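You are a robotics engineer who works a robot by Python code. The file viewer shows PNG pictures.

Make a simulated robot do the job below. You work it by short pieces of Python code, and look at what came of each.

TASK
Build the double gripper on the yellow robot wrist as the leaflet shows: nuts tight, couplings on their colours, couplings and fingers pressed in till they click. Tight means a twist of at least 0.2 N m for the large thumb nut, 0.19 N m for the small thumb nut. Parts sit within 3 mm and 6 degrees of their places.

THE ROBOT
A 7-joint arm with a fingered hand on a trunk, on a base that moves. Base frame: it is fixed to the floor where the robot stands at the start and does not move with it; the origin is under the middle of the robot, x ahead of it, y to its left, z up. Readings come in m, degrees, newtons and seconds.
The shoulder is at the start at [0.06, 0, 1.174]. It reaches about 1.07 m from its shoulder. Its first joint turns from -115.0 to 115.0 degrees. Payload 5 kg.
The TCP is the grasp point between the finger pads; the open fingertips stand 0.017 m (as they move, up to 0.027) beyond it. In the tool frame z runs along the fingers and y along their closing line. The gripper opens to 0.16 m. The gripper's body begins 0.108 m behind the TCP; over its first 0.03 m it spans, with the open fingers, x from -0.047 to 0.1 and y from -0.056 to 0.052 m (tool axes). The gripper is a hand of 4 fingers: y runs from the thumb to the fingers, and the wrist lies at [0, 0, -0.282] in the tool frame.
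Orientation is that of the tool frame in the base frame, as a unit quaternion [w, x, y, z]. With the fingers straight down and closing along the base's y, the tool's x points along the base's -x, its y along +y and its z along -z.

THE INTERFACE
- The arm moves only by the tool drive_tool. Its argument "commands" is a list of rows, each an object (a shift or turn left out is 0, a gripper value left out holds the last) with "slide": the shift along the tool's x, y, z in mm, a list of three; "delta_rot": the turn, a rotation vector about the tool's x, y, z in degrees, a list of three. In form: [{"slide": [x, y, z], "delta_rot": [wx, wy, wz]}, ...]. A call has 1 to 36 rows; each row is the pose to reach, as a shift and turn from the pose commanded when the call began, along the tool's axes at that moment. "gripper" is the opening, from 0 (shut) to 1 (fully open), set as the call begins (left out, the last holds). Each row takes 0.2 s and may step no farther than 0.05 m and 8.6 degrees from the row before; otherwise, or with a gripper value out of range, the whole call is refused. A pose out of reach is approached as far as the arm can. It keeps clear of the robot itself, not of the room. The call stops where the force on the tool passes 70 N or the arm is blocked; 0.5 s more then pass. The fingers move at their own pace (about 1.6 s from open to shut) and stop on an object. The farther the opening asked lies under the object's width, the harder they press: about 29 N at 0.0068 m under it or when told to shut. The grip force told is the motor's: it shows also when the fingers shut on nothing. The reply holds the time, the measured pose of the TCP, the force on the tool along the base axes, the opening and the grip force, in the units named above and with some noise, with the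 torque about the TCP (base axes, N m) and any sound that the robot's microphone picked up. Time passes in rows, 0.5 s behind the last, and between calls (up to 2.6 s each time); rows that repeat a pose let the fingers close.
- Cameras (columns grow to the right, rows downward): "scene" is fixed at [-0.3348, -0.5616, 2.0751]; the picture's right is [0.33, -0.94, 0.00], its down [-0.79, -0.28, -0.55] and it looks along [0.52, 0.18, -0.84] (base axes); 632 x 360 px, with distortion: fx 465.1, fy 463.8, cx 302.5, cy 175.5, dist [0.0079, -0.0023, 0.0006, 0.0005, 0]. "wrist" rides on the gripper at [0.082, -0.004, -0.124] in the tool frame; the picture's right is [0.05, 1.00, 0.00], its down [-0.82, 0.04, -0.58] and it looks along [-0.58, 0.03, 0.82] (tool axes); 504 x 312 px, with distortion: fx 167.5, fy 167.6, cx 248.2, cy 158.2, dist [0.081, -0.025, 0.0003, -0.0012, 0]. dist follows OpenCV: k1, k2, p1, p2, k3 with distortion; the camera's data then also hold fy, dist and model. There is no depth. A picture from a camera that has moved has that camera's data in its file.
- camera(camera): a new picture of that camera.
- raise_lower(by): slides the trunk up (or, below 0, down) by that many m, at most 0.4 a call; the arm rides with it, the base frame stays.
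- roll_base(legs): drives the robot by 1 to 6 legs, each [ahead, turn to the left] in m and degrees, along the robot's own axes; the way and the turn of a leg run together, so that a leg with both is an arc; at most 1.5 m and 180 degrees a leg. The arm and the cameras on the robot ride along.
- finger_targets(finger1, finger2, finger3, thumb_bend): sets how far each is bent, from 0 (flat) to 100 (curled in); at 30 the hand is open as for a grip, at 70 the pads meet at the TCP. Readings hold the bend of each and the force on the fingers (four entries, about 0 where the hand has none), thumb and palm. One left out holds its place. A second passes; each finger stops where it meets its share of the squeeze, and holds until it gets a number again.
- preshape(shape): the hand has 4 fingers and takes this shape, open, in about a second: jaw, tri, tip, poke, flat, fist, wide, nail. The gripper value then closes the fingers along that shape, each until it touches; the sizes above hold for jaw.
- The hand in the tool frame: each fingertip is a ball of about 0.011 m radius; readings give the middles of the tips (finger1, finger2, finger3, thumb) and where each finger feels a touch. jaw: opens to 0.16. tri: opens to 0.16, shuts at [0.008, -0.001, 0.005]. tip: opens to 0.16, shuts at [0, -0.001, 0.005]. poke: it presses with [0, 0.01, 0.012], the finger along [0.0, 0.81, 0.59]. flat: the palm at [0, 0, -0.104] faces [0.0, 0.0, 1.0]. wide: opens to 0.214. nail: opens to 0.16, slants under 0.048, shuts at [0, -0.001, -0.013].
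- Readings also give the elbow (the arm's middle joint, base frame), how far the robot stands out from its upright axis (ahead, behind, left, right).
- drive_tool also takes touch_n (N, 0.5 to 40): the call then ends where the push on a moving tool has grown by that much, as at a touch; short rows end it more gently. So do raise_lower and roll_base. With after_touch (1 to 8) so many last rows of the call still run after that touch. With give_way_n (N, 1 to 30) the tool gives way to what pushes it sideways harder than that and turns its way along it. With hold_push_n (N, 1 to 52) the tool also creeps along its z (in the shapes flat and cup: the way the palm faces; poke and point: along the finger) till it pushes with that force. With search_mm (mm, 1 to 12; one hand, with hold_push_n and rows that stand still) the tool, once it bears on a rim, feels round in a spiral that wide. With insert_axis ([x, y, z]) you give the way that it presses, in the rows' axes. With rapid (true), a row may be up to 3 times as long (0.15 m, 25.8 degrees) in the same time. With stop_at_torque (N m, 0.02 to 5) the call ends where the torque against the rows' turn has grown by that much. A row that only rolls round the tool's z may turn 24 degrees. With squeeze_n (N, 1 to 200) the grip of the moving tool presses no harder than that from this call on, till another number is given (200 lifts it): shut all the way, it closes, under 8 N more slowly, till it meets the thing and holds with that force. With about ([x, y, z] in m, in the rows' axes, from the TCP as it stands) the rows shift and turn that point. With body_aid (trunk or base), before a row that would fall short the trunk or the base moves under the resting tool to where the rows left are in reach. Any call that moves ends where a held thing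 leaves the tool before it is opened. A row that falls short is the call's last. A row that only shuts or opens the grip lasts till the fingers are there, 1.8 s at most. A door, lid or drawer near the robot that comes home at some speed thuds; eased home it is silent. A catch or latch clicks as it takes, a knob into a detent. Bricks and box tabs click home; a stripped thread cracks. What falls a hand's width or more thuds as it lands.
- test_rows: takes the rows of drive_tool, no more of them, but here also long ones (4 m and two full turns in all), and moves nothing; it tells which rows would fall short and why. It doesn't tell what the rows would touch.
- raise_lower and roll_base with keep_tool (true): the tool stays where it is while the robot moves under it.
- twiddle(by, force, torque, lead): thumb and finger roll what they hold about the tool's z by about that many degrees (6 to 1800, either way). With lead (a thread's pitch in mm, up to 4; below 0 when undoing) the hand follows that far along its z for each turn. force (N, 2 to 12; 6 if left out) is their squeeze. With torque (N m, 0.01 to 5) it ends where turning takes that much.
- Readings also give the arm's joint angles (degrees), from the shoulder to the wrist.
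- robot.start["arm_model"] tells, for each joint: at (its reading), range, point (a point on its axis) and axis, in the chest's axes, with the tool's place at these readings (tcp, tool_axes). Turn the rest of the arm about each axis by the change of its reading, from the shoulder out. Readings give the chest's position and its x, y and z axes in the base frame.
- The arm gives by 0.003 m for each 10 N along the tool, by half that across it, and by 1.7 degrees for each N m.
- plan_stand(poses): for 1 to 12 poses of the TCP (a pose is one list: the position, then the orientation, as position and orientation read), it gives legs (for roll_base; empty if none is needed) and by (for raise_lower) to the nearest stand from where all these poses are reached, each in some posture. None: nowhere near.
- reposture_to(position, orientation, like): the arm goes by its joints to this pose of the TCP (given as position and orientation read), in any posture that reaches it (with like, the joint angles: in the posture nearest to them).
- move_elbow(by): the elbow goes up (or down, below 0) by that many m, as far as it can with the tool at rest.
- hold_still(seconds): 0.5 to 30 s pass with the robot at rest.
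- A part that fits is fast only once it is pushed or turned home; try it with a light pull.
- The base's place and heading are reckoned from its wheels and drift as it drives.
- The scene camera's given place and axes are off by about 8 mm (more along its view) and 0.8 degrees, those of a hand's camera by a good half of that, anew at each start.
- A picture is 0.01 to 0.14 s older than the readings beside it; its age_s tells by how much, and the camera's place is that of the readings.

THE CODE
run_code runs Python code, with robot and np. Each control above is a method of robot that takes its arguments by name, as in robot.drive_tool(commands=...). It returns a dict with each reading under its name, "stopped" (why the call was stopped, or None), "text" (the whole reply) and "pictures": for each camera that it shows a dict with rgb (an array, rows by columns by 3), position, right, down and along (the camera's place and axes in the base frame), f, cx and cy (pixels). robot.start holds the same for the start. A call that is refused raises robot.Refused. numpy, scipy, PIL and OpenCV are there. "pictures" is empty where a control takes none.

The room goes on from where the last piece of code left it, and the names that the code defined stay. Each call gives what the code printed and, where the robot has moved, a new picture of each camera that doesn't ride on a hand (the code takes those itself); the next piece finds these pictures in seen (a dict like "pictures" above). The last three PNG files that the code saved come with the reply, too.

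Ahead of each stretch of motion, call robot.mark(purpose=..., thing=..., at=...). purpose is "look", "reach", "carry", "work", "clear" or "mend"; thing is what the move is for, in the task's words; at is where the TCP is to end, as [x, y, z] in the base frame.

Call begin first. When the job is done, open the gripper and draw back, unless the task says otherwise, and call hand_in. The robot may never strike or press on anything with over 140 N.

Request:
begin()

```text
The code runs in /workdir/runs/start0.
time: 0.0
position: [0.5168, 0.1195, 1.1715]
orientation: [0.001, 0.0, 1.0, 0.0]
ft_force: [-0.2, -0.6, -0.4]
ft_torque: [0.01, -0.02, 0.01]
grip_width: 0.1601
grip_force: 0.0
shape: jaw
bend: [30.0, 30.0, 30.0, 30.0]
finger forces: [0.0, 0.1, 0.0, 0.0, 0.1, 0.1]
fingertips: [[0.0301, 0.0902, 0.0071], [0.0005, 0.0903, 0.0066], [-0.0296, 0.0891, 0.0073], [0.0002, -0.092, 0.0032]]
joint angles: [-15.1, 7.4, -0.5, 103.0, -23.6, 82.5, -99.1]
elbow: [0.1435, 0.025, 1.553]
trunk travel left (down, up): [-0.783, 0.207]
robot x, y, heading: [-0.0003, -0.0002, 0.1]
stands out: [0.567, 0.302, 0.345, 0.345]
chest position: [0.0005, 0.0008, 1.1734]
chest axes: [[1.0, 0.0, 0.0], [0.0, 1.0, -0.0001], [0.0, 0.0001, 1.0]]
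at 0 s; pictures: scene
```

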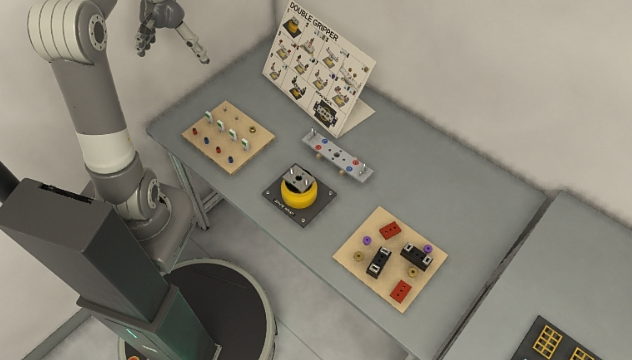

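```python
import numpy as np, cv2
from PIL import Image
print(robot.start.keys())
print({k:v for k,v in robot.start.items() if k not in ('pictures','text')})
p=robot.start['pictures']['scene']
print({k:v for k,v in p.items() if k!='rgb'})
Image.fromarray(p['rgb']).resize((1896,1080),Image.LANCZOS).save('s0.png')
r=robot.camera(camera='wrist')
w=r['pictures']['wrist']
print({k:v for k,v in w.items() if k!='rgb'})
Image.fromarray(w['rgb']).resize((1512,936),Image.LANCZOS).save('w0.png')
```

```text
dict_keys(['stopped', 'text', 'time', 'position', 'orientation', 'ft_force', 'ft_torque', 'grip_width', 'grip_force', 'shape', 'bend', 'finger forces', 'fingertips', 'joint angles', 'elbow', 'trunk travel left (down, up)', 'robot x, y, heading', 'stands out', 'chest position', 'chest axes', 'pictures', 'arm_model'])
{'stopped': None, 'time': 0.0, 'position': [0.5168, 0.1195, 1.1715], 'orientation': [0.001, 0.0, 1.0, 0.0], 'ft_force': [-0.2, -0.6, -0.4], 'ft_torque': [0.01, -0.02, 0.01], 'grip_width': 0.1601, 'grip_force': 0.0, 'shape': 'jaw', 'bend': [30.0, 30.0, 30.0, 30.0], 'finger forces': [0.0, 0.1, 0.0, 0.0, 0.1, 0.1], 'fingertips': [[0.0301, 0.0902, 0.0071], [0.0005, 0.0903, 0.0066], [-0.0296, 0.0891, 0.0073], [0.0002, -0.092, 0.0032]], 'joint angles': [-15.1, 7.4, -0.5, 103.0, -23.6, 82.5, -99.1], 'elbow': [0.1435, 0.025, 1.553], 'trunk travel left (down, up)': [-0.783, 0.207], 'robot x, y, heading': [-0.0003, -0.0002, 0.1], 'stands out': [0.567, 0.302, 0.345, 0.345], 'chest position': [0.0005, 0.0008, 1.1734], 'chest axes': [[1.0, 0.0, 0.0], [0.0, 1.0, -0.0001], [0.0, 0.0001, 1.0]], 'arm_model': {'at': [-15.1, 7.37, -0.52, 103.0, -23.6, 82.48, -99.09], 'range': [[-112.0, 112.0], [-18.0, 155.0], [-147.0, 147.0], [2.0, 147.0], [-164.0, 164.0], [-164.0, 164.0], [-172.0, 172.0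]], 'point': [[0.06, -0.0001, -0.0999], [0.06, -0.0001, 0.0001], [0.0743, 0.0038, 0.1152], [0.1458, 0.0226, 0.3787], [0.2732, 0.0558, 0.372], [0.5158, 0.1188, 0.279], [0.5158, 0.1188, 0.209]], 'axis': [[0.0, 0.0001, -1.0], [-0.2604, 0.9655, 0.0001], [0.1237, 0.0333, 0.9918], [-0.2518, 0.9678, -0.0011], [0.9074, 0.2357, -0.3479], [0.1374, 0.8551, -0.4999], [0.0004, 0.0003, -1.0]], 'slides': [False, False, False, False, False, False, False], 'tcp': [0.5159, 0.1189, -0.0027], 'tool_axes': [[-1.0, 0.0005, -0.0004], [0.0005, 1.0, 0.0003], [0.0004, 0.0003, -1.0]]}}
{'position': array([-0.3348, -0.5616,  2.0751]), 'right': array([ 0.3297, -0.9441,  0.    ]), 'down': array([-0.7912, -0.2763, -0.5456]), 'along': array([ 0.5151,  0.1799, -0.838 ]), 'f': 465.1, 'cx': 302.5, 'cy': 175.5, 'fy': 463.8, 'dist': array([ 0.0079, -0.0023,  0.0006,  0.0005,  0.    ]), 'model': 'radial', 'age_s': 0.111}
{'position': array([0.4345, 0.1145, 1.2963]), 'right': array([-4.960e-02,  9.988e-01, -7.000e-04]), 'down': array([0.8153, 0.041 , 0.5775]), 'along': array([ 0.5769,  0.0281, -0.8164]), 'f': 167.5, 'cx': 248.2, 'cy': 158.2, 'fy': 167.6, 'dist': array([ 0.081 , -0.025 ,  0.0003, -0.0012,  0.    ]), 'model': 'radial', 'age_s': 0.112}
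at 0 s; pictures: s0.png, w0.png
```

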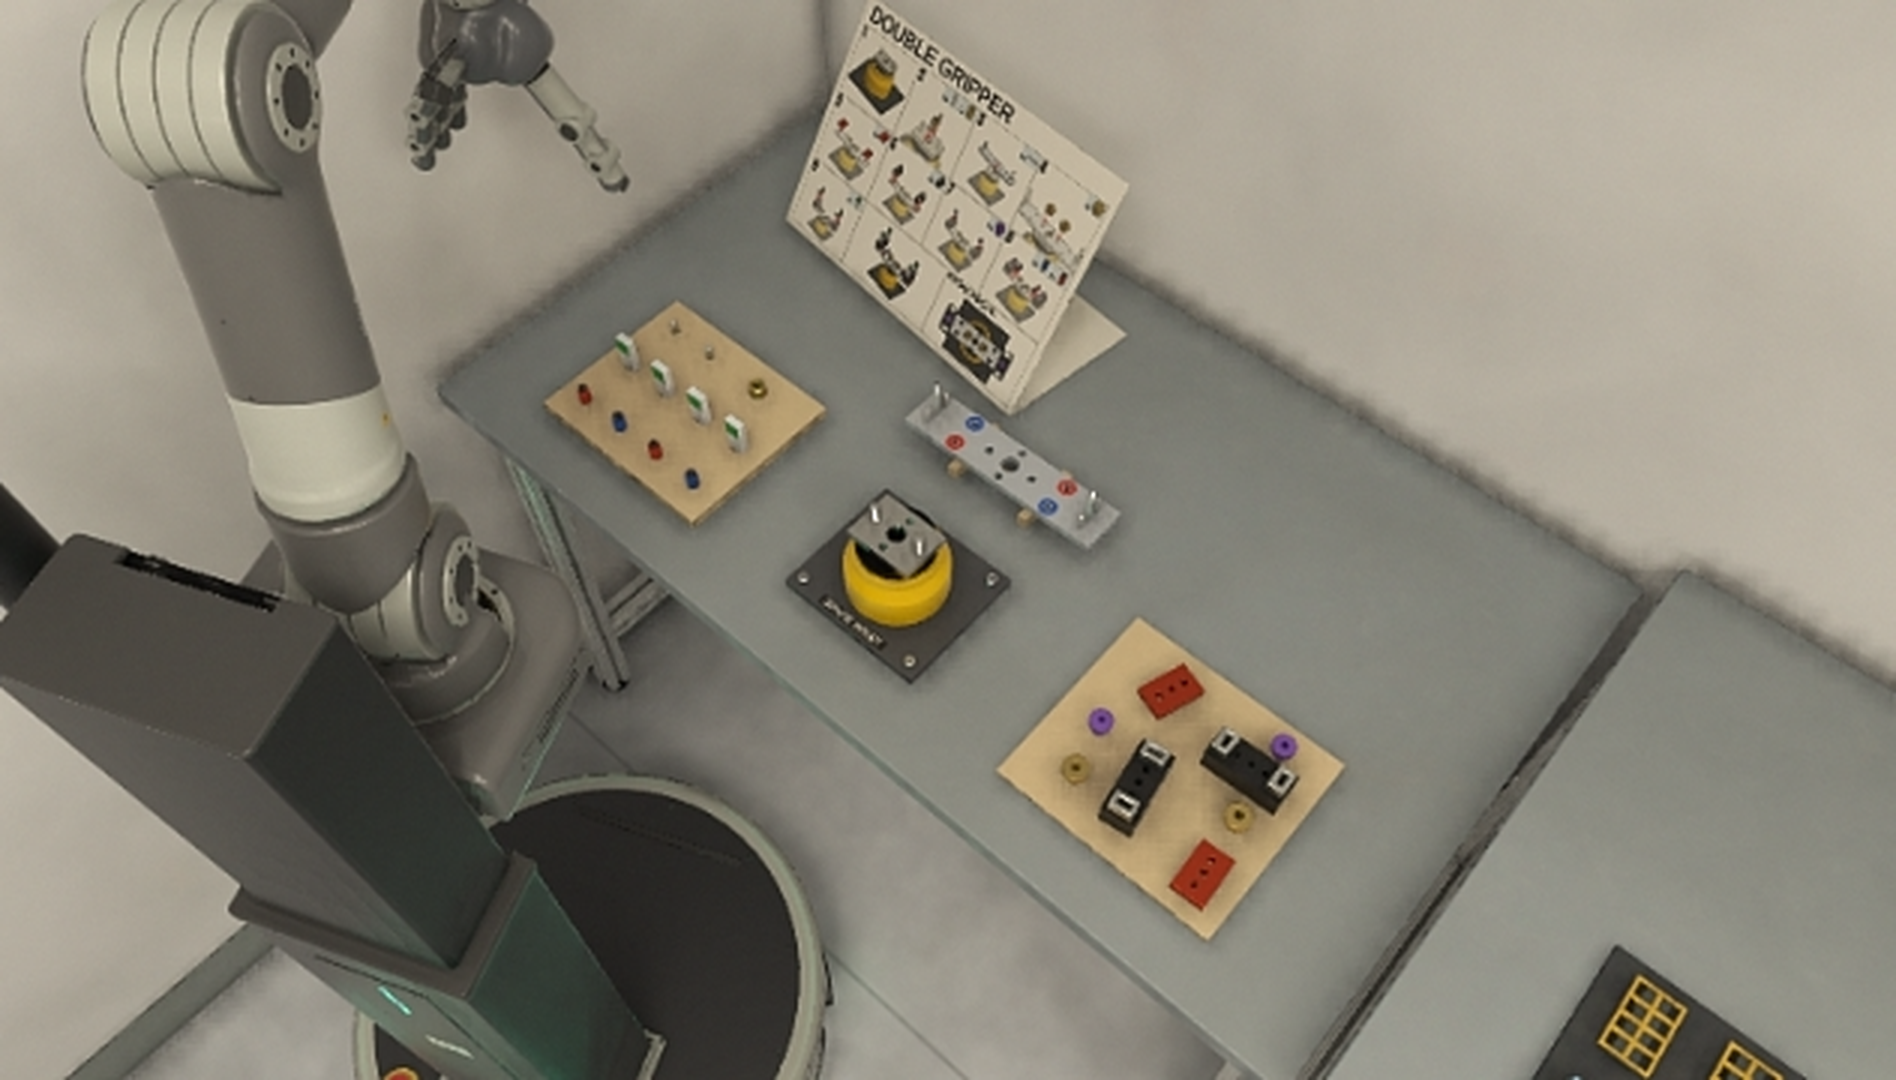

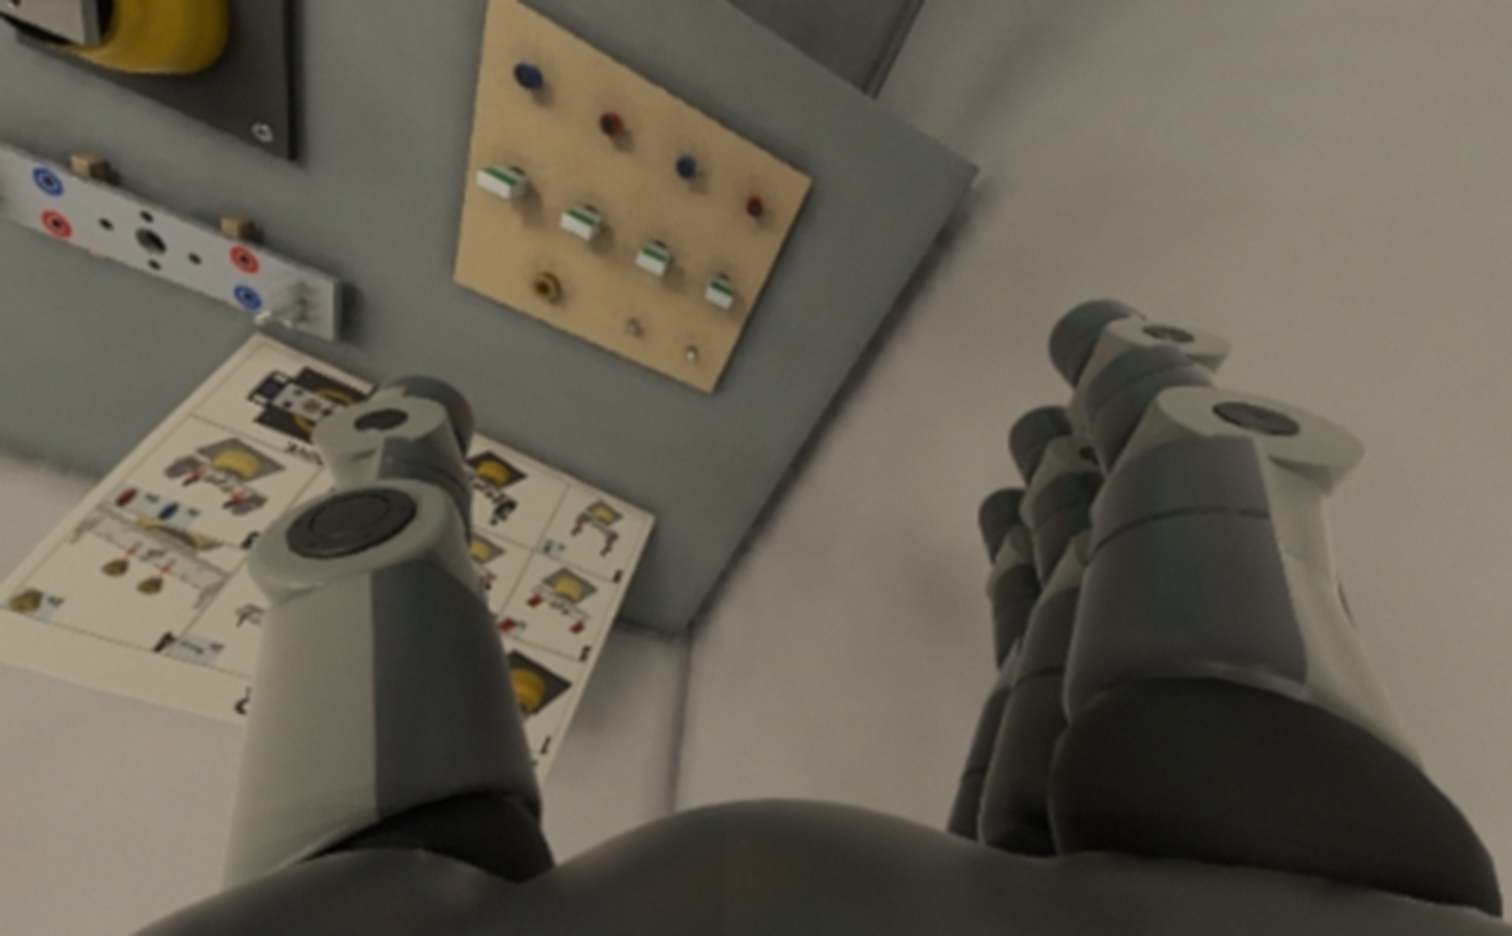

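```python
from scipy.spatial.transform import Rotation as Rot
def K(p): return np.array([[p['f'],0,p['cx']],[0,p['fy'],p['cy']],[0,0,1.]])
def Rc(p): return np.array([p['right'],p['down'],p['along']]).T
def ray(p,u,v):
    n=cv2.undistortPointsIter(np.array([[[u,v]]],float),K(p),np.array(p['dist'],float),None,None,(cv2.TERM_CRITERIA_COUNT|cv2.TERM_CRITERIA_EPS,50,1e-9))[0,0]
    d=Rc(p)@np.array([n[0],n[1],1.]); return np.array(p['position'],float),d/np.linalg.norm(d)
def proj(p,X):
    X=np.atleast_2d(np.array(X,float)); c=(X-p['position'])@Rc(p)
    x=c[:,0]/c[:,2]; y=c[:,1]/c[:,2]; k1,k2,p1,p2,k3=p['dist']; r2=x*x+y*y
    s=1+k1*r2+k2*r2*r2+k3*r2**3
    xd=x*s+2*p1*x*y+p2*(r2+2*x*x); yd=y*s+p1*(r2+2*y*y)+2*p2*x*y
    return np.stack([p['f']*xd+p['cx'],p['fy']*yd+p['cy']],1)
def onz(p,u,v,z):
    o,d=ray(p,u,v); return o+d*(z-o[2])/d[2]
def tri(obs):
    A=np.zeros((3,3));b=np.zeros(3);rs=[]
    for p,u,v in obs:
        o,d=ray(p,u,v);M=np.eye(3)-np.outer(d,d);A+=M;b+=M@o;rs.append((o,M))
    X=np.linalg.solve(A,b); return X,[float(np.linalg.norm(M@(X-o))) for o,M in rs]
def shot(cam,n=6):
    ps=[robot.camera(camera=cam)['pictures'][cam] for i in range(n)]
    q=dict(ps[-1]); q['rgb']=np.mean([a['rgb'].astype(np.float32) for a in ps],0)
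    for k in('position','right','down','along'): q[k]=np.mean([a[k] for a in ps],0)
    return q
def u8(a): return np.clip(a,0,255).astype(np.uint8)
def crop(p,x0,y0,x1,y1,s,name,gain=1.0,grid=0):
    im=cv2.resize(np.array(p['rgb'],np.float32)[y0:y1,x0:x1]*gain,None,fx=s,fy=s,interpolation=cv2.INTER_CUBIC)
    im=u8(im).copy()
    if grid:
        for x in range((x0//grid+1)*grid,x1,grid):
            X=int((x-x0+.5)*s); cv2.line(im,(X,0),(X,8),(0,255,255),1); cv2.putText(im,str(x),(X-12,20),0,0.4,(0,255,255),1)
        for y in range((y0//grid+1)*grid,y1,grid):
            Y=int((y-y0+.5)*s); cv2.line(im,(0,Y),(8,Y),(0,255,255),1); cv2.putText(im,str(y),(10,Y+4),0,0.4,(0,255,255),1)
    Image.fromarray(im).save(name); return im
S0=shot('scene',16); W0=shot('wrist',12)
def c3(x,y): return ((x+.5)/3-.5,(y+.5)/3-.5)
pairs={'trayNear-R':((694,522),(490,-10)),'trayL':((546,404),(810,178)),'trayFarL':((678,302),(712,392)),'trayFarR':((826,408),(455,280)),
'platehole':((1011,464),(150,240)),'redL':((955,441),(244,259)),'blueL':((975,423),(247,297)),'redR':((1067,487),(56,223)),'blueR':((1047,506),(47,181)),
'tablecorner':((440,385),(978,168)),'leafBL':((787,217),(655,515)),'leafBR':((1010,412),(260,333)),'brass':((757,386),(546,287)),'screw':((991,579),(262,131))}
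for k,(a,b) in pairs.items():
    X,e=tri([(S0,*c3(*a)),(W0,*c3(*b))]); print(k,X.round(4),np.round(e,4))
src=np.float32([c3(877,-3),c3(1129,186),c3(1010,412),c3(787,217)]); dst=np.float32([[0,0],[1400,0],[1400,1100],[0,1100]])
H=cv2.getPerspectiveTransform(src,dst)
Image.fromarray(u8(cv2.warpPerspective(S0['rgb'],H,(1400,1100),flags=cv2.INTER_CUBIC)*1.2)).save('leaf.png')
crop(S0,250,115,390,235,10,'c1.png',1.2,10)
crop(S0,320,195,460,320,10,'c2.png',1.2,10)
```

```text
trayNear-R [ 0.3802 -0.0648  0.7994] [0.0017 0.0017]
trayL [0.4788 0.1713 0.789 ] [0.0005 0.0005]
trayFarL [0.6788 0.0907 0.7893] [0.003 0.003]
trayFarR [ 0.5744 -0.1449  0.8026] [0.0024 0.0024]
platehole [ 0.5546 -0.372   0.821 ] [0.0016 0.0016]
redL [ 0.5646 -0.3038  0.8212] [0.002 0.002]
blueL [ 0.5965 -0.3171  0.8213] [0.0024 0.0024]
redR [ 0.5445 -0.439   0.8223] [0.0018 0.0018]
blueR [ 0.5131 -0.4255  0.8225] [0.002 0.002]
tablecorner [0.4685 0.3121 0.7795] [0.0036 0.0036]
leafBL [0.8551 0.0184 0.7931] [0.0024 0.0024]
leafBR [ 0.6407 -0.3455  0.7976] [0.0007 0.0007]
brass [ 0.5721 -0.0608  0.8112] [0.0026 0.0026]
screw [ 0.491  -0.3715  0.6615] [0.0063 0.0063]
at 0 s; pictures: leaf.png, c1.png, c2.png
```

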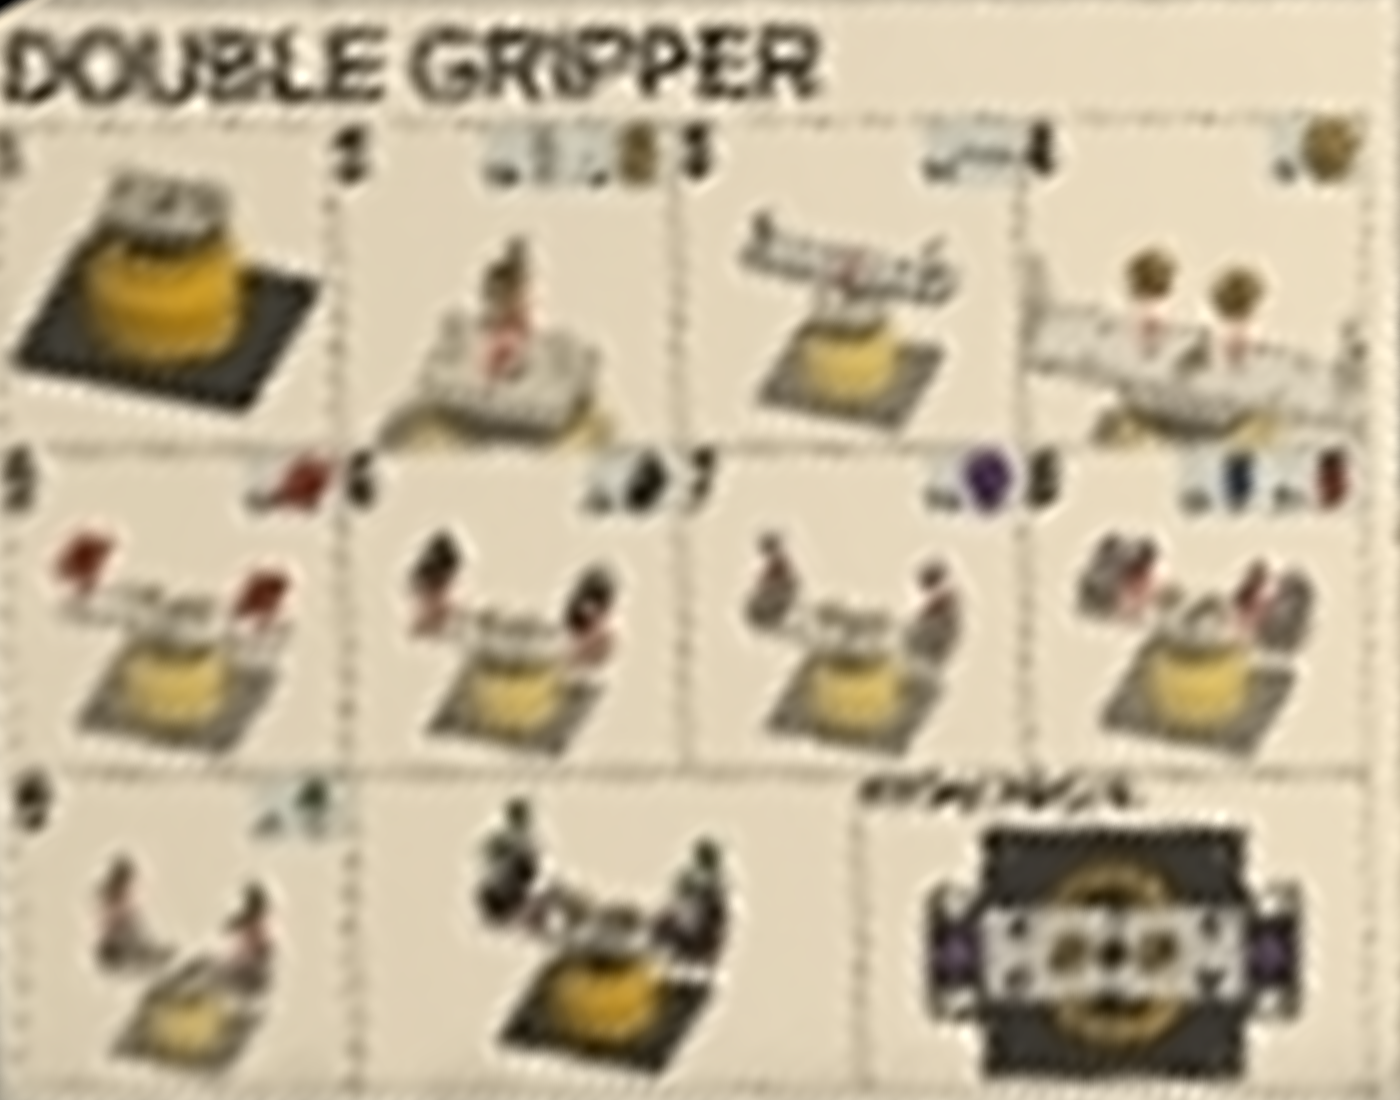

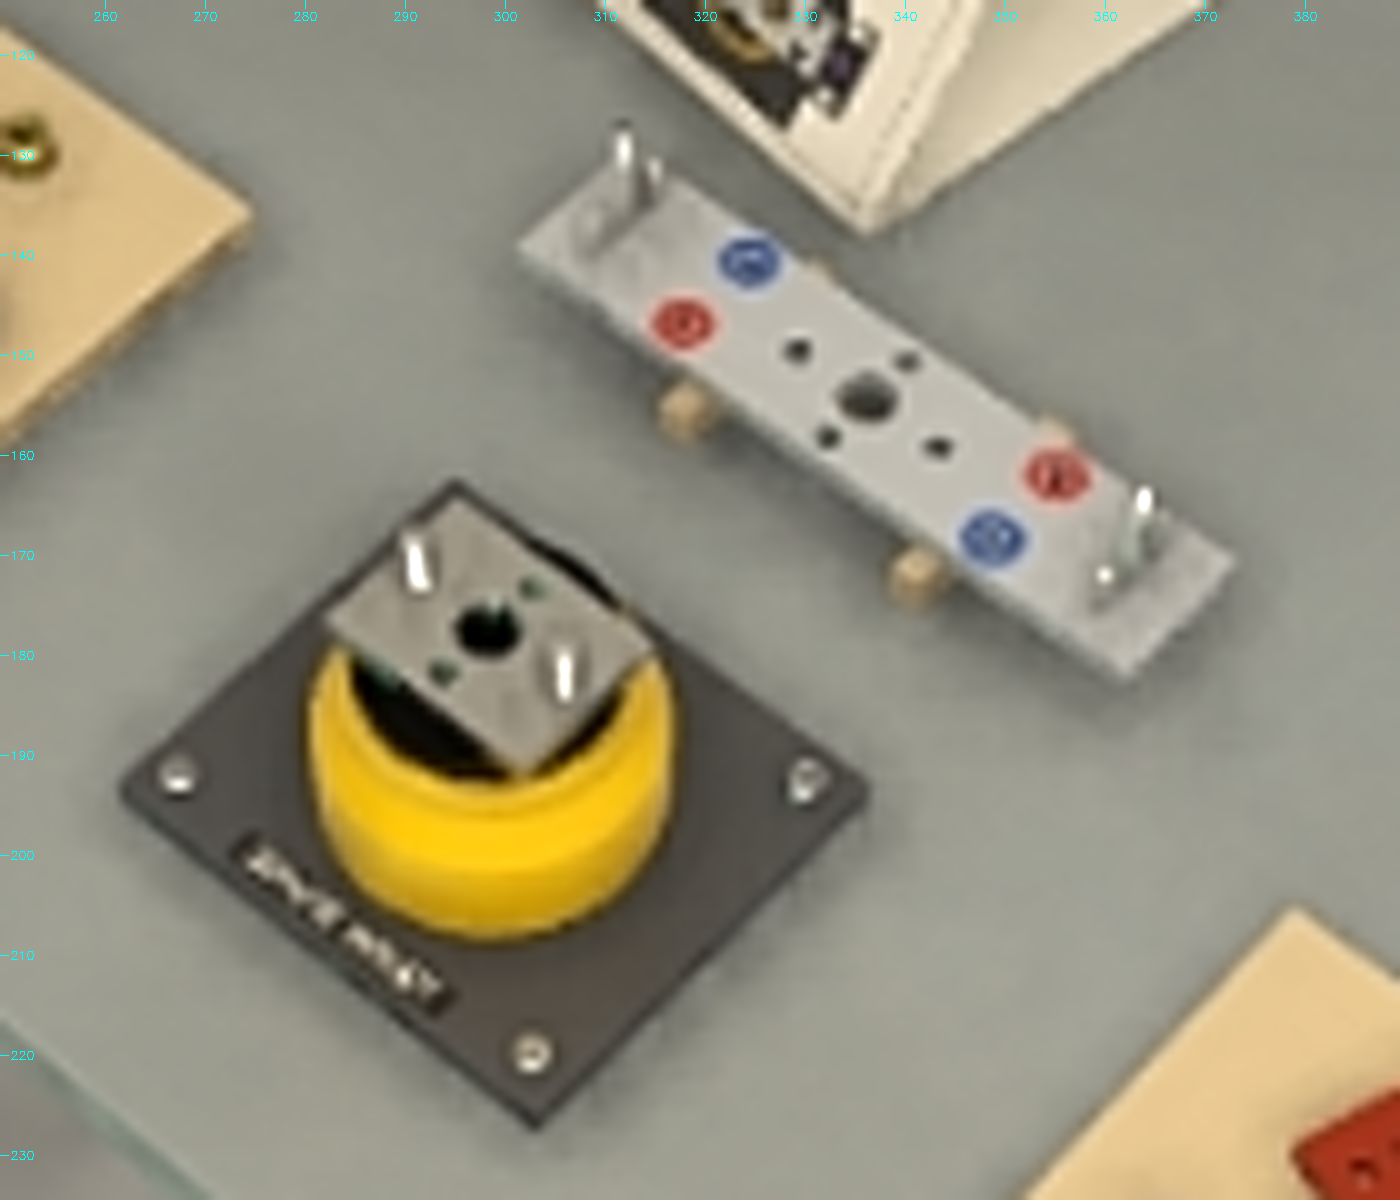

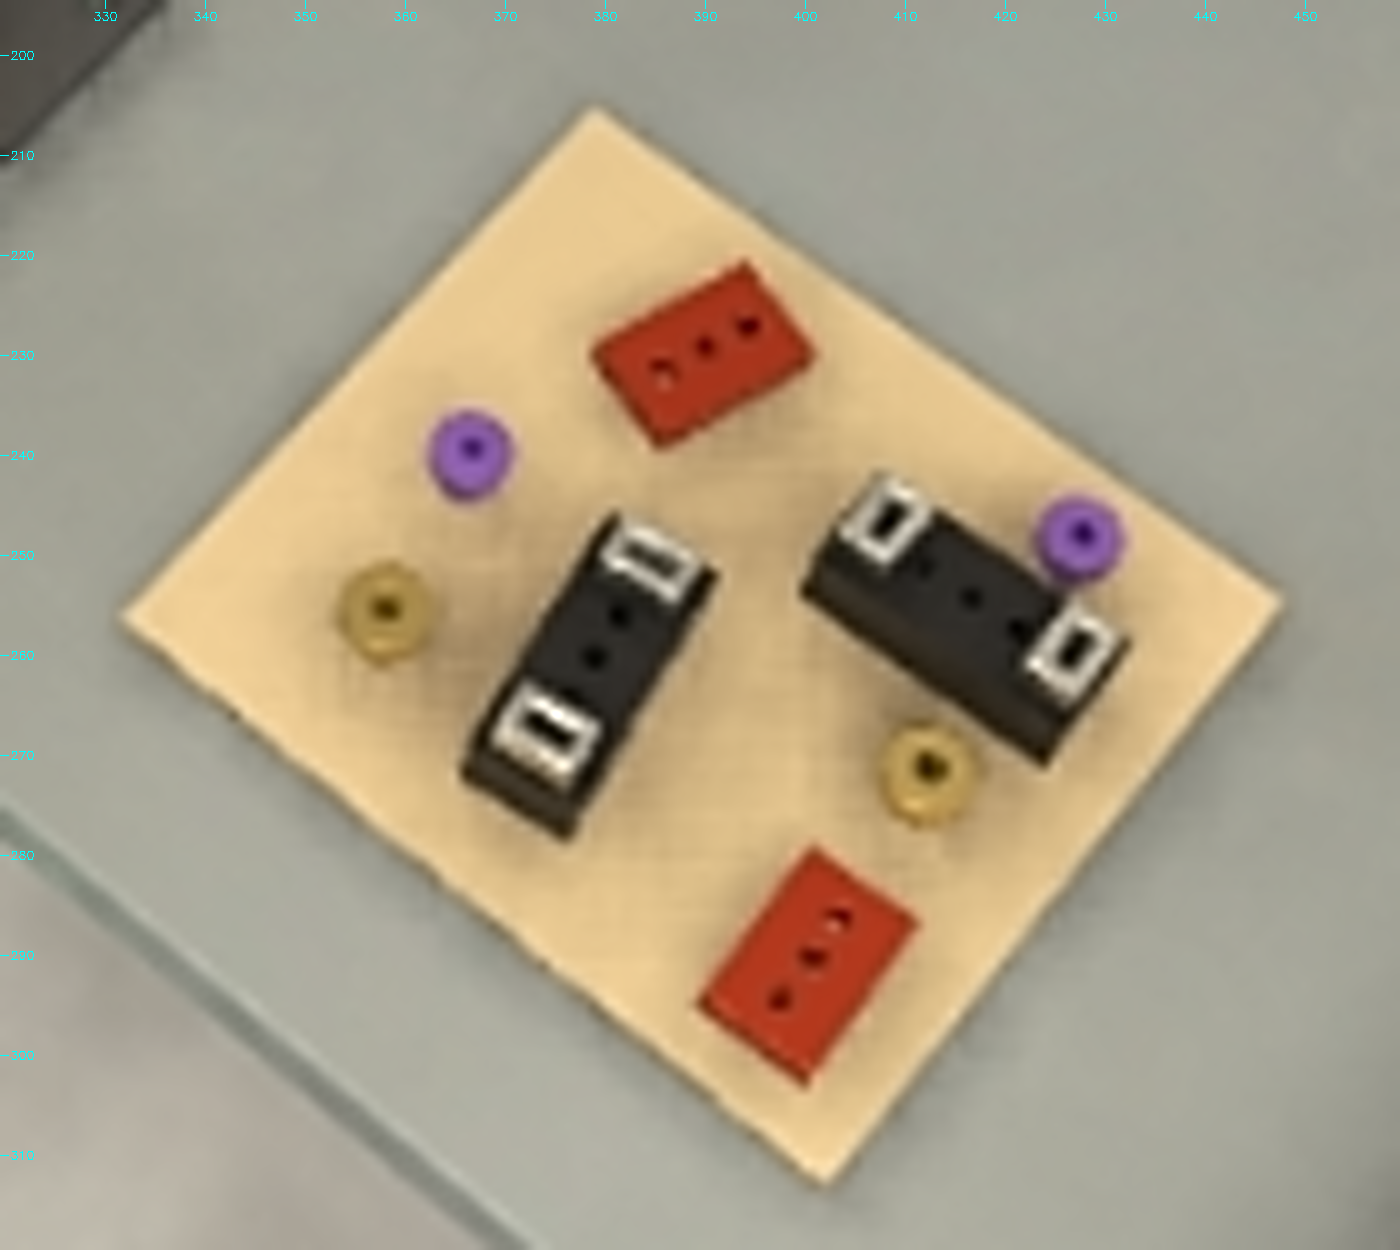

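```python
def c10(x,y,x0,y0,s=10): return ((x+.5)/s-.5+x0,(y+.5)/s-.5+y0)
T=0.785
for k,a in {'corner':(440,385),'edge2':(1260,1075),'edge3':(800,705),'back':(1640,590),'back2':(1100,260)}.items(): print(k,onz(S0,*c3(*a),T).round(3))
R_items={'red1':(705,347,.803),'red2':(812,957,.803),'pur1':(472,448,.81),'pur2':(1083,534,.81),'br1':(386,608,.81),'br2':(930,767,.81),'blk1':(594,656,.82),'blk2':(972,596,.82),
'tA':(595,103,.795),'tB':(1285,600,.795),'tC':(826,1190,.795),'tD':(120,615,.795)}
for k,(x,y,z) in R_items.items(): print(k,onz(S0,*c10(x,y,320,195),z).round(3))
for k,(x,y,z) in {'flangehole':(488,632,.88),'b1':(120,790,.795),'b2':(455,482,.795),'b3':(870,792,.795),'b4':(535,1130,.795),'p1':(517,243,.82),'p2':(1238,560,.82),'p3':(1127,672,.82)}.items(): print(k,onz(S0,*c10(x,y,250,115),z).round(3))
crop(S0,170,90,290,185,12,'c1.png',1.2,10)
crop(W0,140,0,280,140,10,'c2.png',1.5,10)
crop(W0,0,0,140,140,10,'c3.png',1.5,10)
```

```text
corner [0.466 0.305 0.785]
edge2 [ 0.018 -0.765  0.785]
edge3 [ 0.218 -0.252  0.785]
back [ 0.641 -1.049  0.785]
back2 [ 0.919 -0.379  0.785]
red1 [ 0.351 -0.603  0.803]
red2 [ 0.174 -0.676  0.803]
pur1 [ 0.291 -0.546  0.81 ]
pur2 [ 0.324 -0.722  0.81 ]
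br1 [ 0.233 -0.535  0.81 ]
br2 [ 0.237 -0.695  0.81 ]
blk1 [ 0.234 -0.596  0.82 ]
blk2 [ 0.288 -0.694  0.82 ]
tA [ 0.427 -0.551  0.795]
tB [ 0.33  -0.784  0.795]
tC [ 0.114 -0.695  0.795]
tD [ 0.212 -0.461  0.795]
flangehole [ 0.388 -0.296  0.88 ]
b1 [ 0.343 -0.186  0.795]
b2 [ 0.492 -0.246  0.795]
b3 [ 0.422 -0.413  0.795]
b4 [ 0.273 -0.351  0.795]
p1 [ 0.576 -0.239  0.82 ]
p2 [ 0.531 -0.503  0.82 ]
p3 [ 0.477 -0.48   0.82 ]
at 0 s; pictures: c1.png, c2.png, c3.png
```

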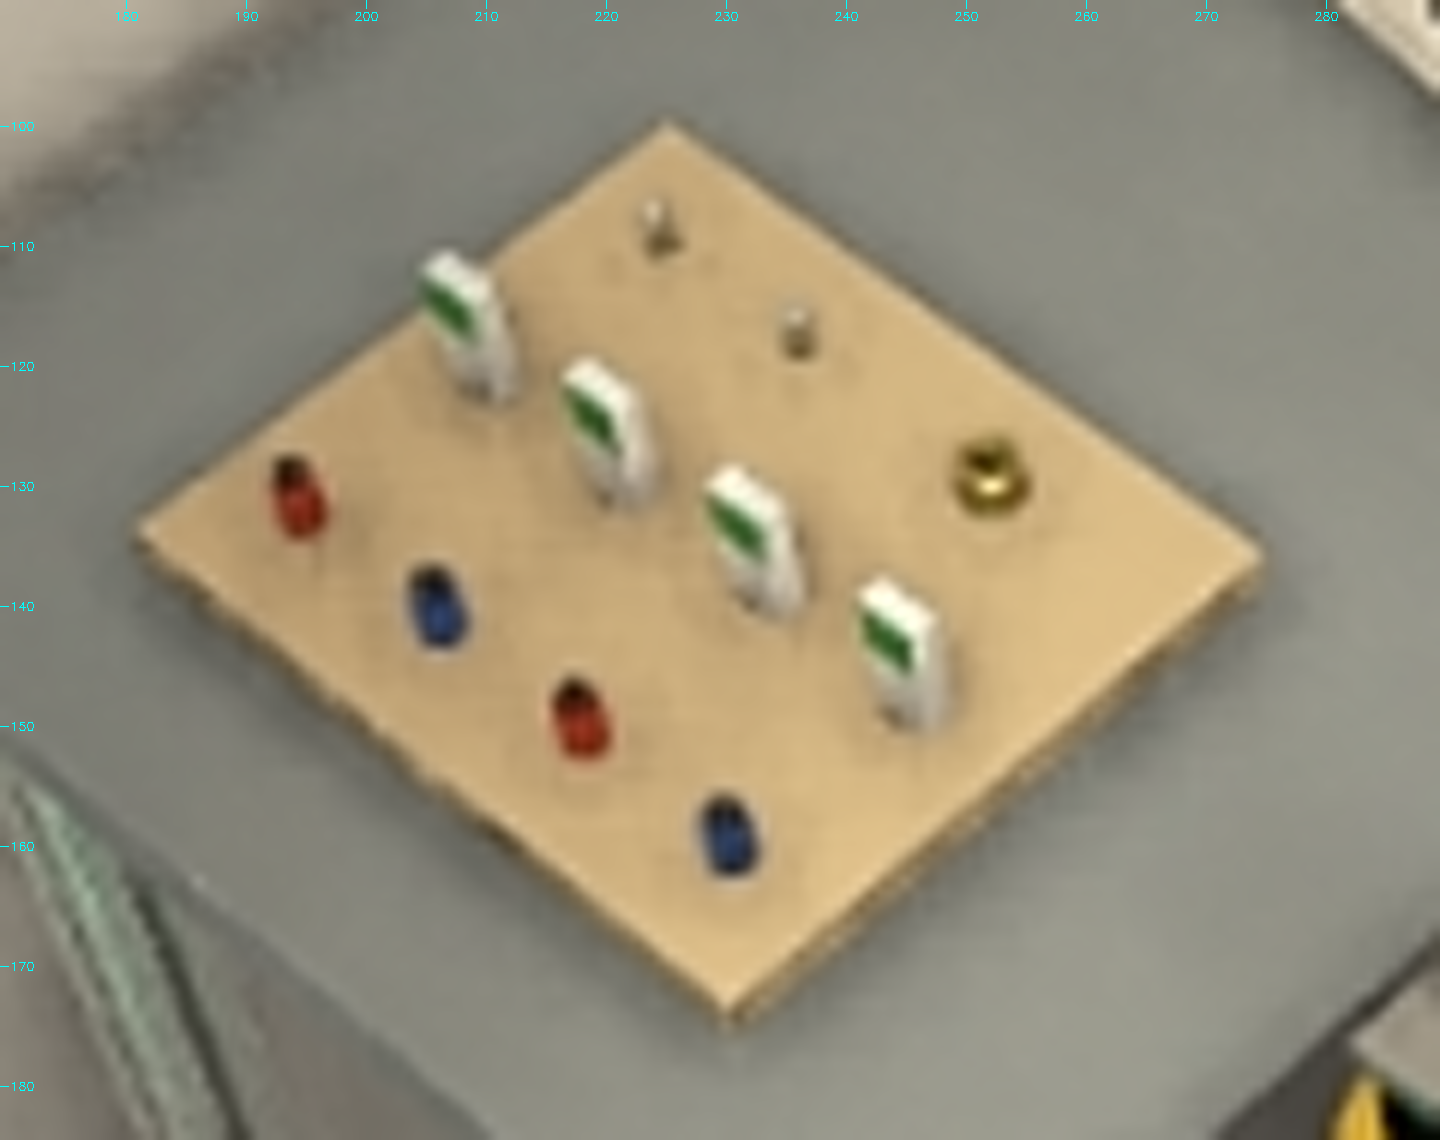

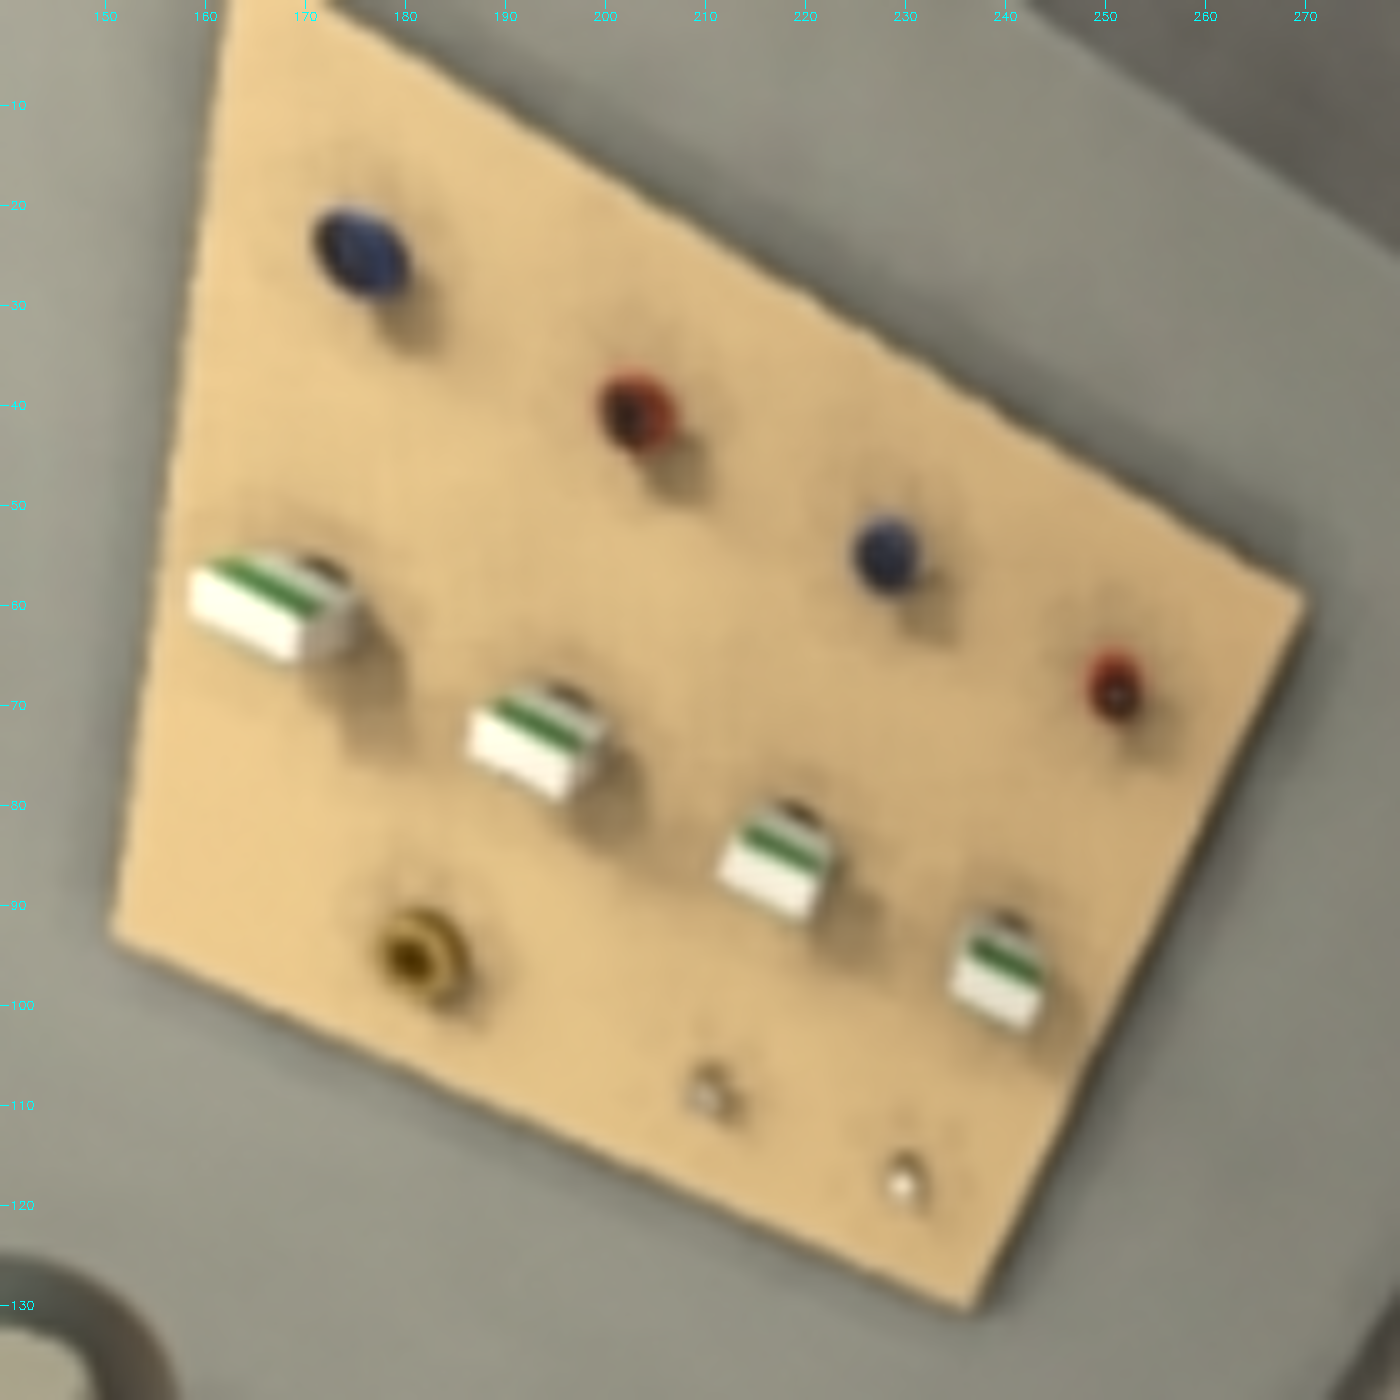

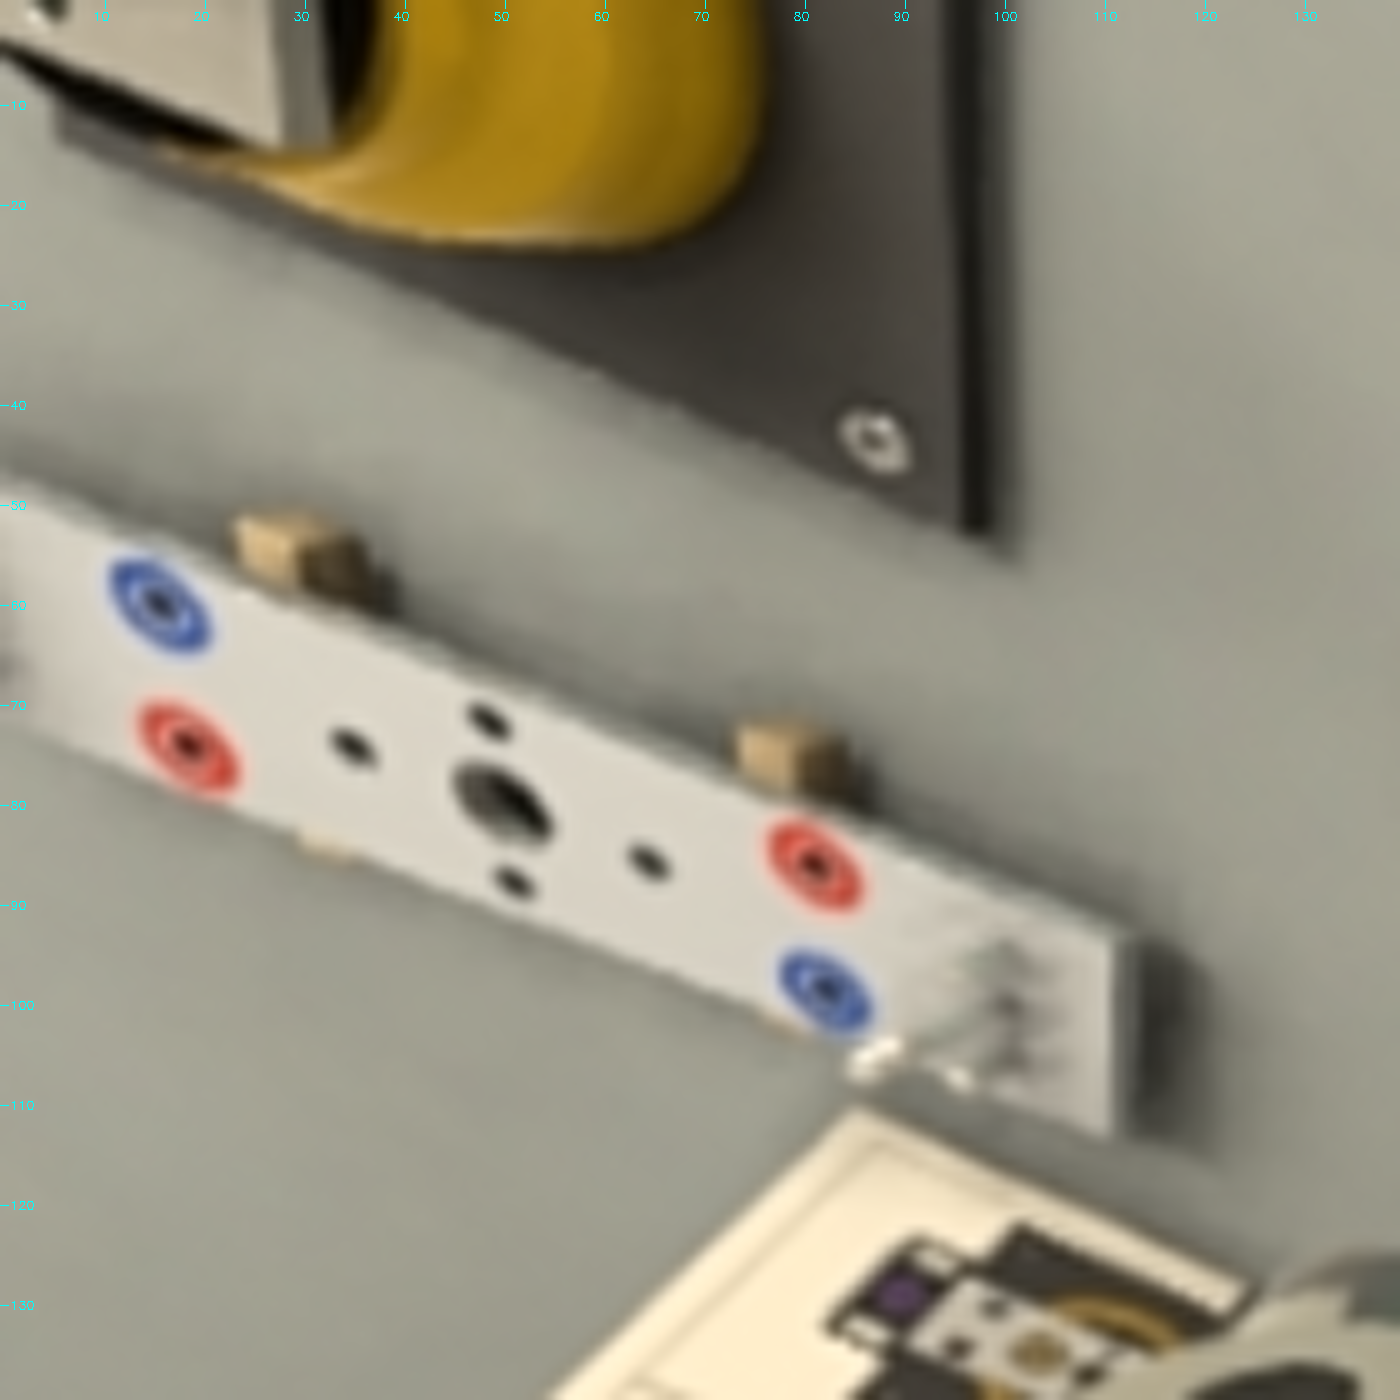

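```python
def q2R(q): return Rot.from_quat([q[1],q[2],q[3],q[0]]).as_matrix()
def R2q(R):
    x,y,z,w=Rot.from_matrix(R).as_quat(); return [w,x,y,z]
def Rdown(yaw,tilt=0):
    # yaw: heading (deg) in which the hand camera looks; tilt: fingers swung forward
    return Rot.from_euler('z',yaw,degrees=True).as_matrix()@Rot.from_euler('y',-tilt,degrees=True).as_matrix()@np.diag([-1.,1,-1])
def state(n=6):
    rs=[robot.camera(camera='wrist') for i in range(n)]
    P=np.array([r['position'] for r in rs]); R=Rot.from_matrix([q2R(r['orientation']) for r in rs]).mean().as_matrix()
    return P.mean(0),R,rs
P,R,rs=state(10)
print(rs[-1].keys()); print(rs[-1]['text'])
for r in rs: print(r['position'],r['orientation'],r['pictures']['wrist']['position'],r['pictures']['wrist']['along'],r['time'])
w=rs[-1]['pictures']['wrist']; Rr=q2R(rs[-1]['orientation'])
print(Rr.T@(w['position']-rs[-1]['position']), Rr.T@Rc(w))
BL=np.array([0.855,0.018,0.792]);BR=np.array([0.641,-0.3455,0.792]);e=(BL-BR)/np.linalg.norm(BL-BR)
o,d=ray(S0,*c3(1129,186)); TR=o+d*((BR-o)@e)/(d@e); print(TR,TR-BR,np.linalg.norm(TR-BR))
```

```text
Traceback (most recent call last):
  File "code4", line 12, in <module>
    P,R,rs=state(10)
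           ~~~~~^^^^
  File "code4", line 10, in state
    P=np.array([r['position'] for r in rs]); R=Rot.from_matrix([q2R(r['orientation']) for r in rs]).mean().as_matrix()
                ~^^^^^^^^^^^^
KeyError: 'position'
at 0 s; pictures: none, as the robot has not moved
```

```python
rs=[robot.camera(camera='wrist') for i in range(6)]
print({k:v for k,v in rs[-1].items() if k!='pictures'})
for r in rs: w=r['pictures']['wrist']; print(w['position'],w['along'],w['right'],w['age_s'])
Rr=q2R(robot.start['orientation'])
print(Rr.T@(w['position']-robot.start['position']), Rr.T@Rc(w))
BL=np.array([0.855,0.018,0.792]);BR=np.array([0.641,-0.3455,0.792]);e=(BL-BR)/np.linalg.norm(BL-BR)
o,d=ray(S0,*c3(1129,186)); TR=o+d*((BR-o)@e)/(d@e); print(TR,TR-BR,np.linalg.norm(TR-BR))
print(robot.start['text'])
```

```text
{'stopped': None, 'text': 'taken', 'taken': ''}
[0.4345 0.1145 1.2963] [ 0.5769  0.0281 -0.8164] [-4.960e-02  9.988e-01 -7.000e-04] 0.112
[0.4345 0.1145 1.2963] [ 0.5769  0.0281 -0.8164] [-4.960e-02  9.988e-01 -7.000e-04] 0.112
[0.4345 0.1145 1.2963] [ 0.5769  0.0281 -0.8164] [-4.960e-02  9.988e-01 -7.000e-04] 0.112
[0.4345 0.1145 1.2963] [ 0.5769  0.0281 -0.8164] [-4.960e-02  9.988e-01 -7.000e-04] 0.112
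[0.4345 0.1145 1.2963] [ 0.5769  0.0281 -0.8164] [-4.960e-02  9.988e-01 -7.000e-04] 0.112
[0.4345 0.1145 1.2963] [ 0.5769  0.0281 -0.8164] [-4.960e-02  9.988e-01 -7.000e-04] 0.112
[ 0.08205024 -0.005      -0.12496435] [[ 4.96013008e-02 -8.16453368e-01 -5.75266048e-01]
 [ 9.98800000e-01  4.10000000e-02  2.81000000e-02]
 [ 6.00798699e-04 -5.75868247e-01  8.17552166e-01]]
[ 0.76588515 -0.41902248  1.05705578] [ 0.12488515 -0.07352248  0.26505578] 0.30208677546903884
time: 0.0
position: [0.5168, 0.1195, 1.1715]
orientation: [0.001, 0.0, 1.0, 0.0]
ft_force: [-0.2, -0.6, -0.4]
ft_torque: [0.01, -0.02, 0.01]
grip_width: 0.1601
grip_force: 0.0
shape: jaw
bend: [30.0, 30.0, 30.0, 30.0]
finger forces: [0.0, 0.1, 0.0, 0.0, 0.1, 0.1]
fingertips: [[0.0301, 0.0902, 0.0071], [0.0005, 0.0903, 0.0066], [-0.0296, 0.0891, 0.0073], [0.0002, -0.092, 0.0032]]
joint angles: [-15.1, 7.4, -0.5, 103.0, -23.6, 82.5, -99.1]
elbow: [0.1435, 0.025, 1.553]
trunk travel left (down, up): [-0.783, 0.207]
robot x, y, heading: [-0.0003, -0.0002, 0.1]
stands out: [0.567, 0.302, 0.345, 0.345]
chest position: [0.0005, 0.0008, 1.1734]
chest axes: [[1.0, 0.0, 0.0], [0.0, 1.0, -0.0001], [0.0, 0.0001, 1.0]]
at 0 s; pictures: none, as the robot has not moved
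```

```python
LOG=[]
CT=np.array([0.082,-0.004,-0.124]); CR=Rr.T@Rc(w)
u_,s_,vt_=np.linalg.svd(CR); CR=u_@vt_
def campose():
    w=robot.camera(camera='wrist')['pictures']['wrist']; u_,s_,vt_=np.linalg.svd(Rc(w)); return np.array(w['position']),u_@vt_
def pose():
    c,Rcam=campose(); R=Rcam@CR.T; return c-R@CT,R
def ypr(R):
    M=R@np.diag([-1.,1,-1]); return Rot.from_matrix(M).as_euler('ZYX',degrees=True).round(2)
def rep(r,full=False):
    global last; last=r
    c,Rcam=campose(); LOG.append((np.array(r['position']),q2R(r['orientation']),c,Rcam,np.array(r['ft_force'])))
    P,R=pose()
    if full: print(r['text'])
    else:
        print('t',r['time'],'pos',r['position'],'cam-pos',P.round(4),'ypr',ypr(R),'F',r['ft_force'],'T',r['ft_torque'],'w',r['grip_width'],'gf',r['grip_force'],'stop',r['stopped'],'J',r['joint angles'])
        known=set(robot.start.keys())
        ex={k:v for k,v in r.items() if k not in known}
        if ex: print('   extra',ex)
    return r
robot.mark(purpose='look',thing='leaflet',at=[0.735,-0.155,0.98])
print(robot.plan_stand(poses=[[0.324,-0.722,0.81]+R2q(Rdown(-60)),[0.65,0.07,0.81]+R2q(Rdown(-23))])['text'])
r=rep(robot.roll_base(legs=[[0,-35]]),True)
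W1=shot('wrist',8)
Image.fromarray(u8(W1['rgb']*1.4)).resize((1512,936),Image.LANCZOS).rotate(180).save('w.png')
```

```text
legs: [[0.0, -63.4], [0.1677, 0.0], [0.0, 63.4]]
by: 0.0
time: 2.1
position: [0.4862, -0.2074, 1.1701]
orientation: [0.0, 0.312, 0.95, -0.001]
ft_force: [-0.4, 0.1, 0.0]
ft_torque: [-0.05, 0.01, -0.04]
grip_width: 0.1601
grip_force: 0.1
shape: jaw
bend: [30.0, 30.0, 30.0, 30.0]
finger forces: [0.0, 0.1, 0.1, 0.0, 0.0, 0.0]
fingertips: [[0.0302, 0.0896, 0.0054], [-0.0002, 0.0903, 0.0055], [-0.0301, 0.0902, 0.0061], [0.0002, -0.092, 0.0032]]
joint angles: [-15.1, 7.3, -0.5, 103.1, -23.5, 82.4, -99.0]
elbow: [0.1309, -0.0674, 1.5535]
trunk travel left (down, up): [-0.783, 0.207]
robot x, y, heading: [-0.0004, -0.0015, -36.2]
stands out: [0.567, 0.302, 0.345, 0.345]
chest position: [0.0006, 0.001, 1.1734]
chest axes: [[0.8068, -0.5909, 0.0001], [0.5909, 0.8068, -0.0003], [0.0001, 0.0003, 1.0]]
at 2 s; pictures: scene, w.png
```

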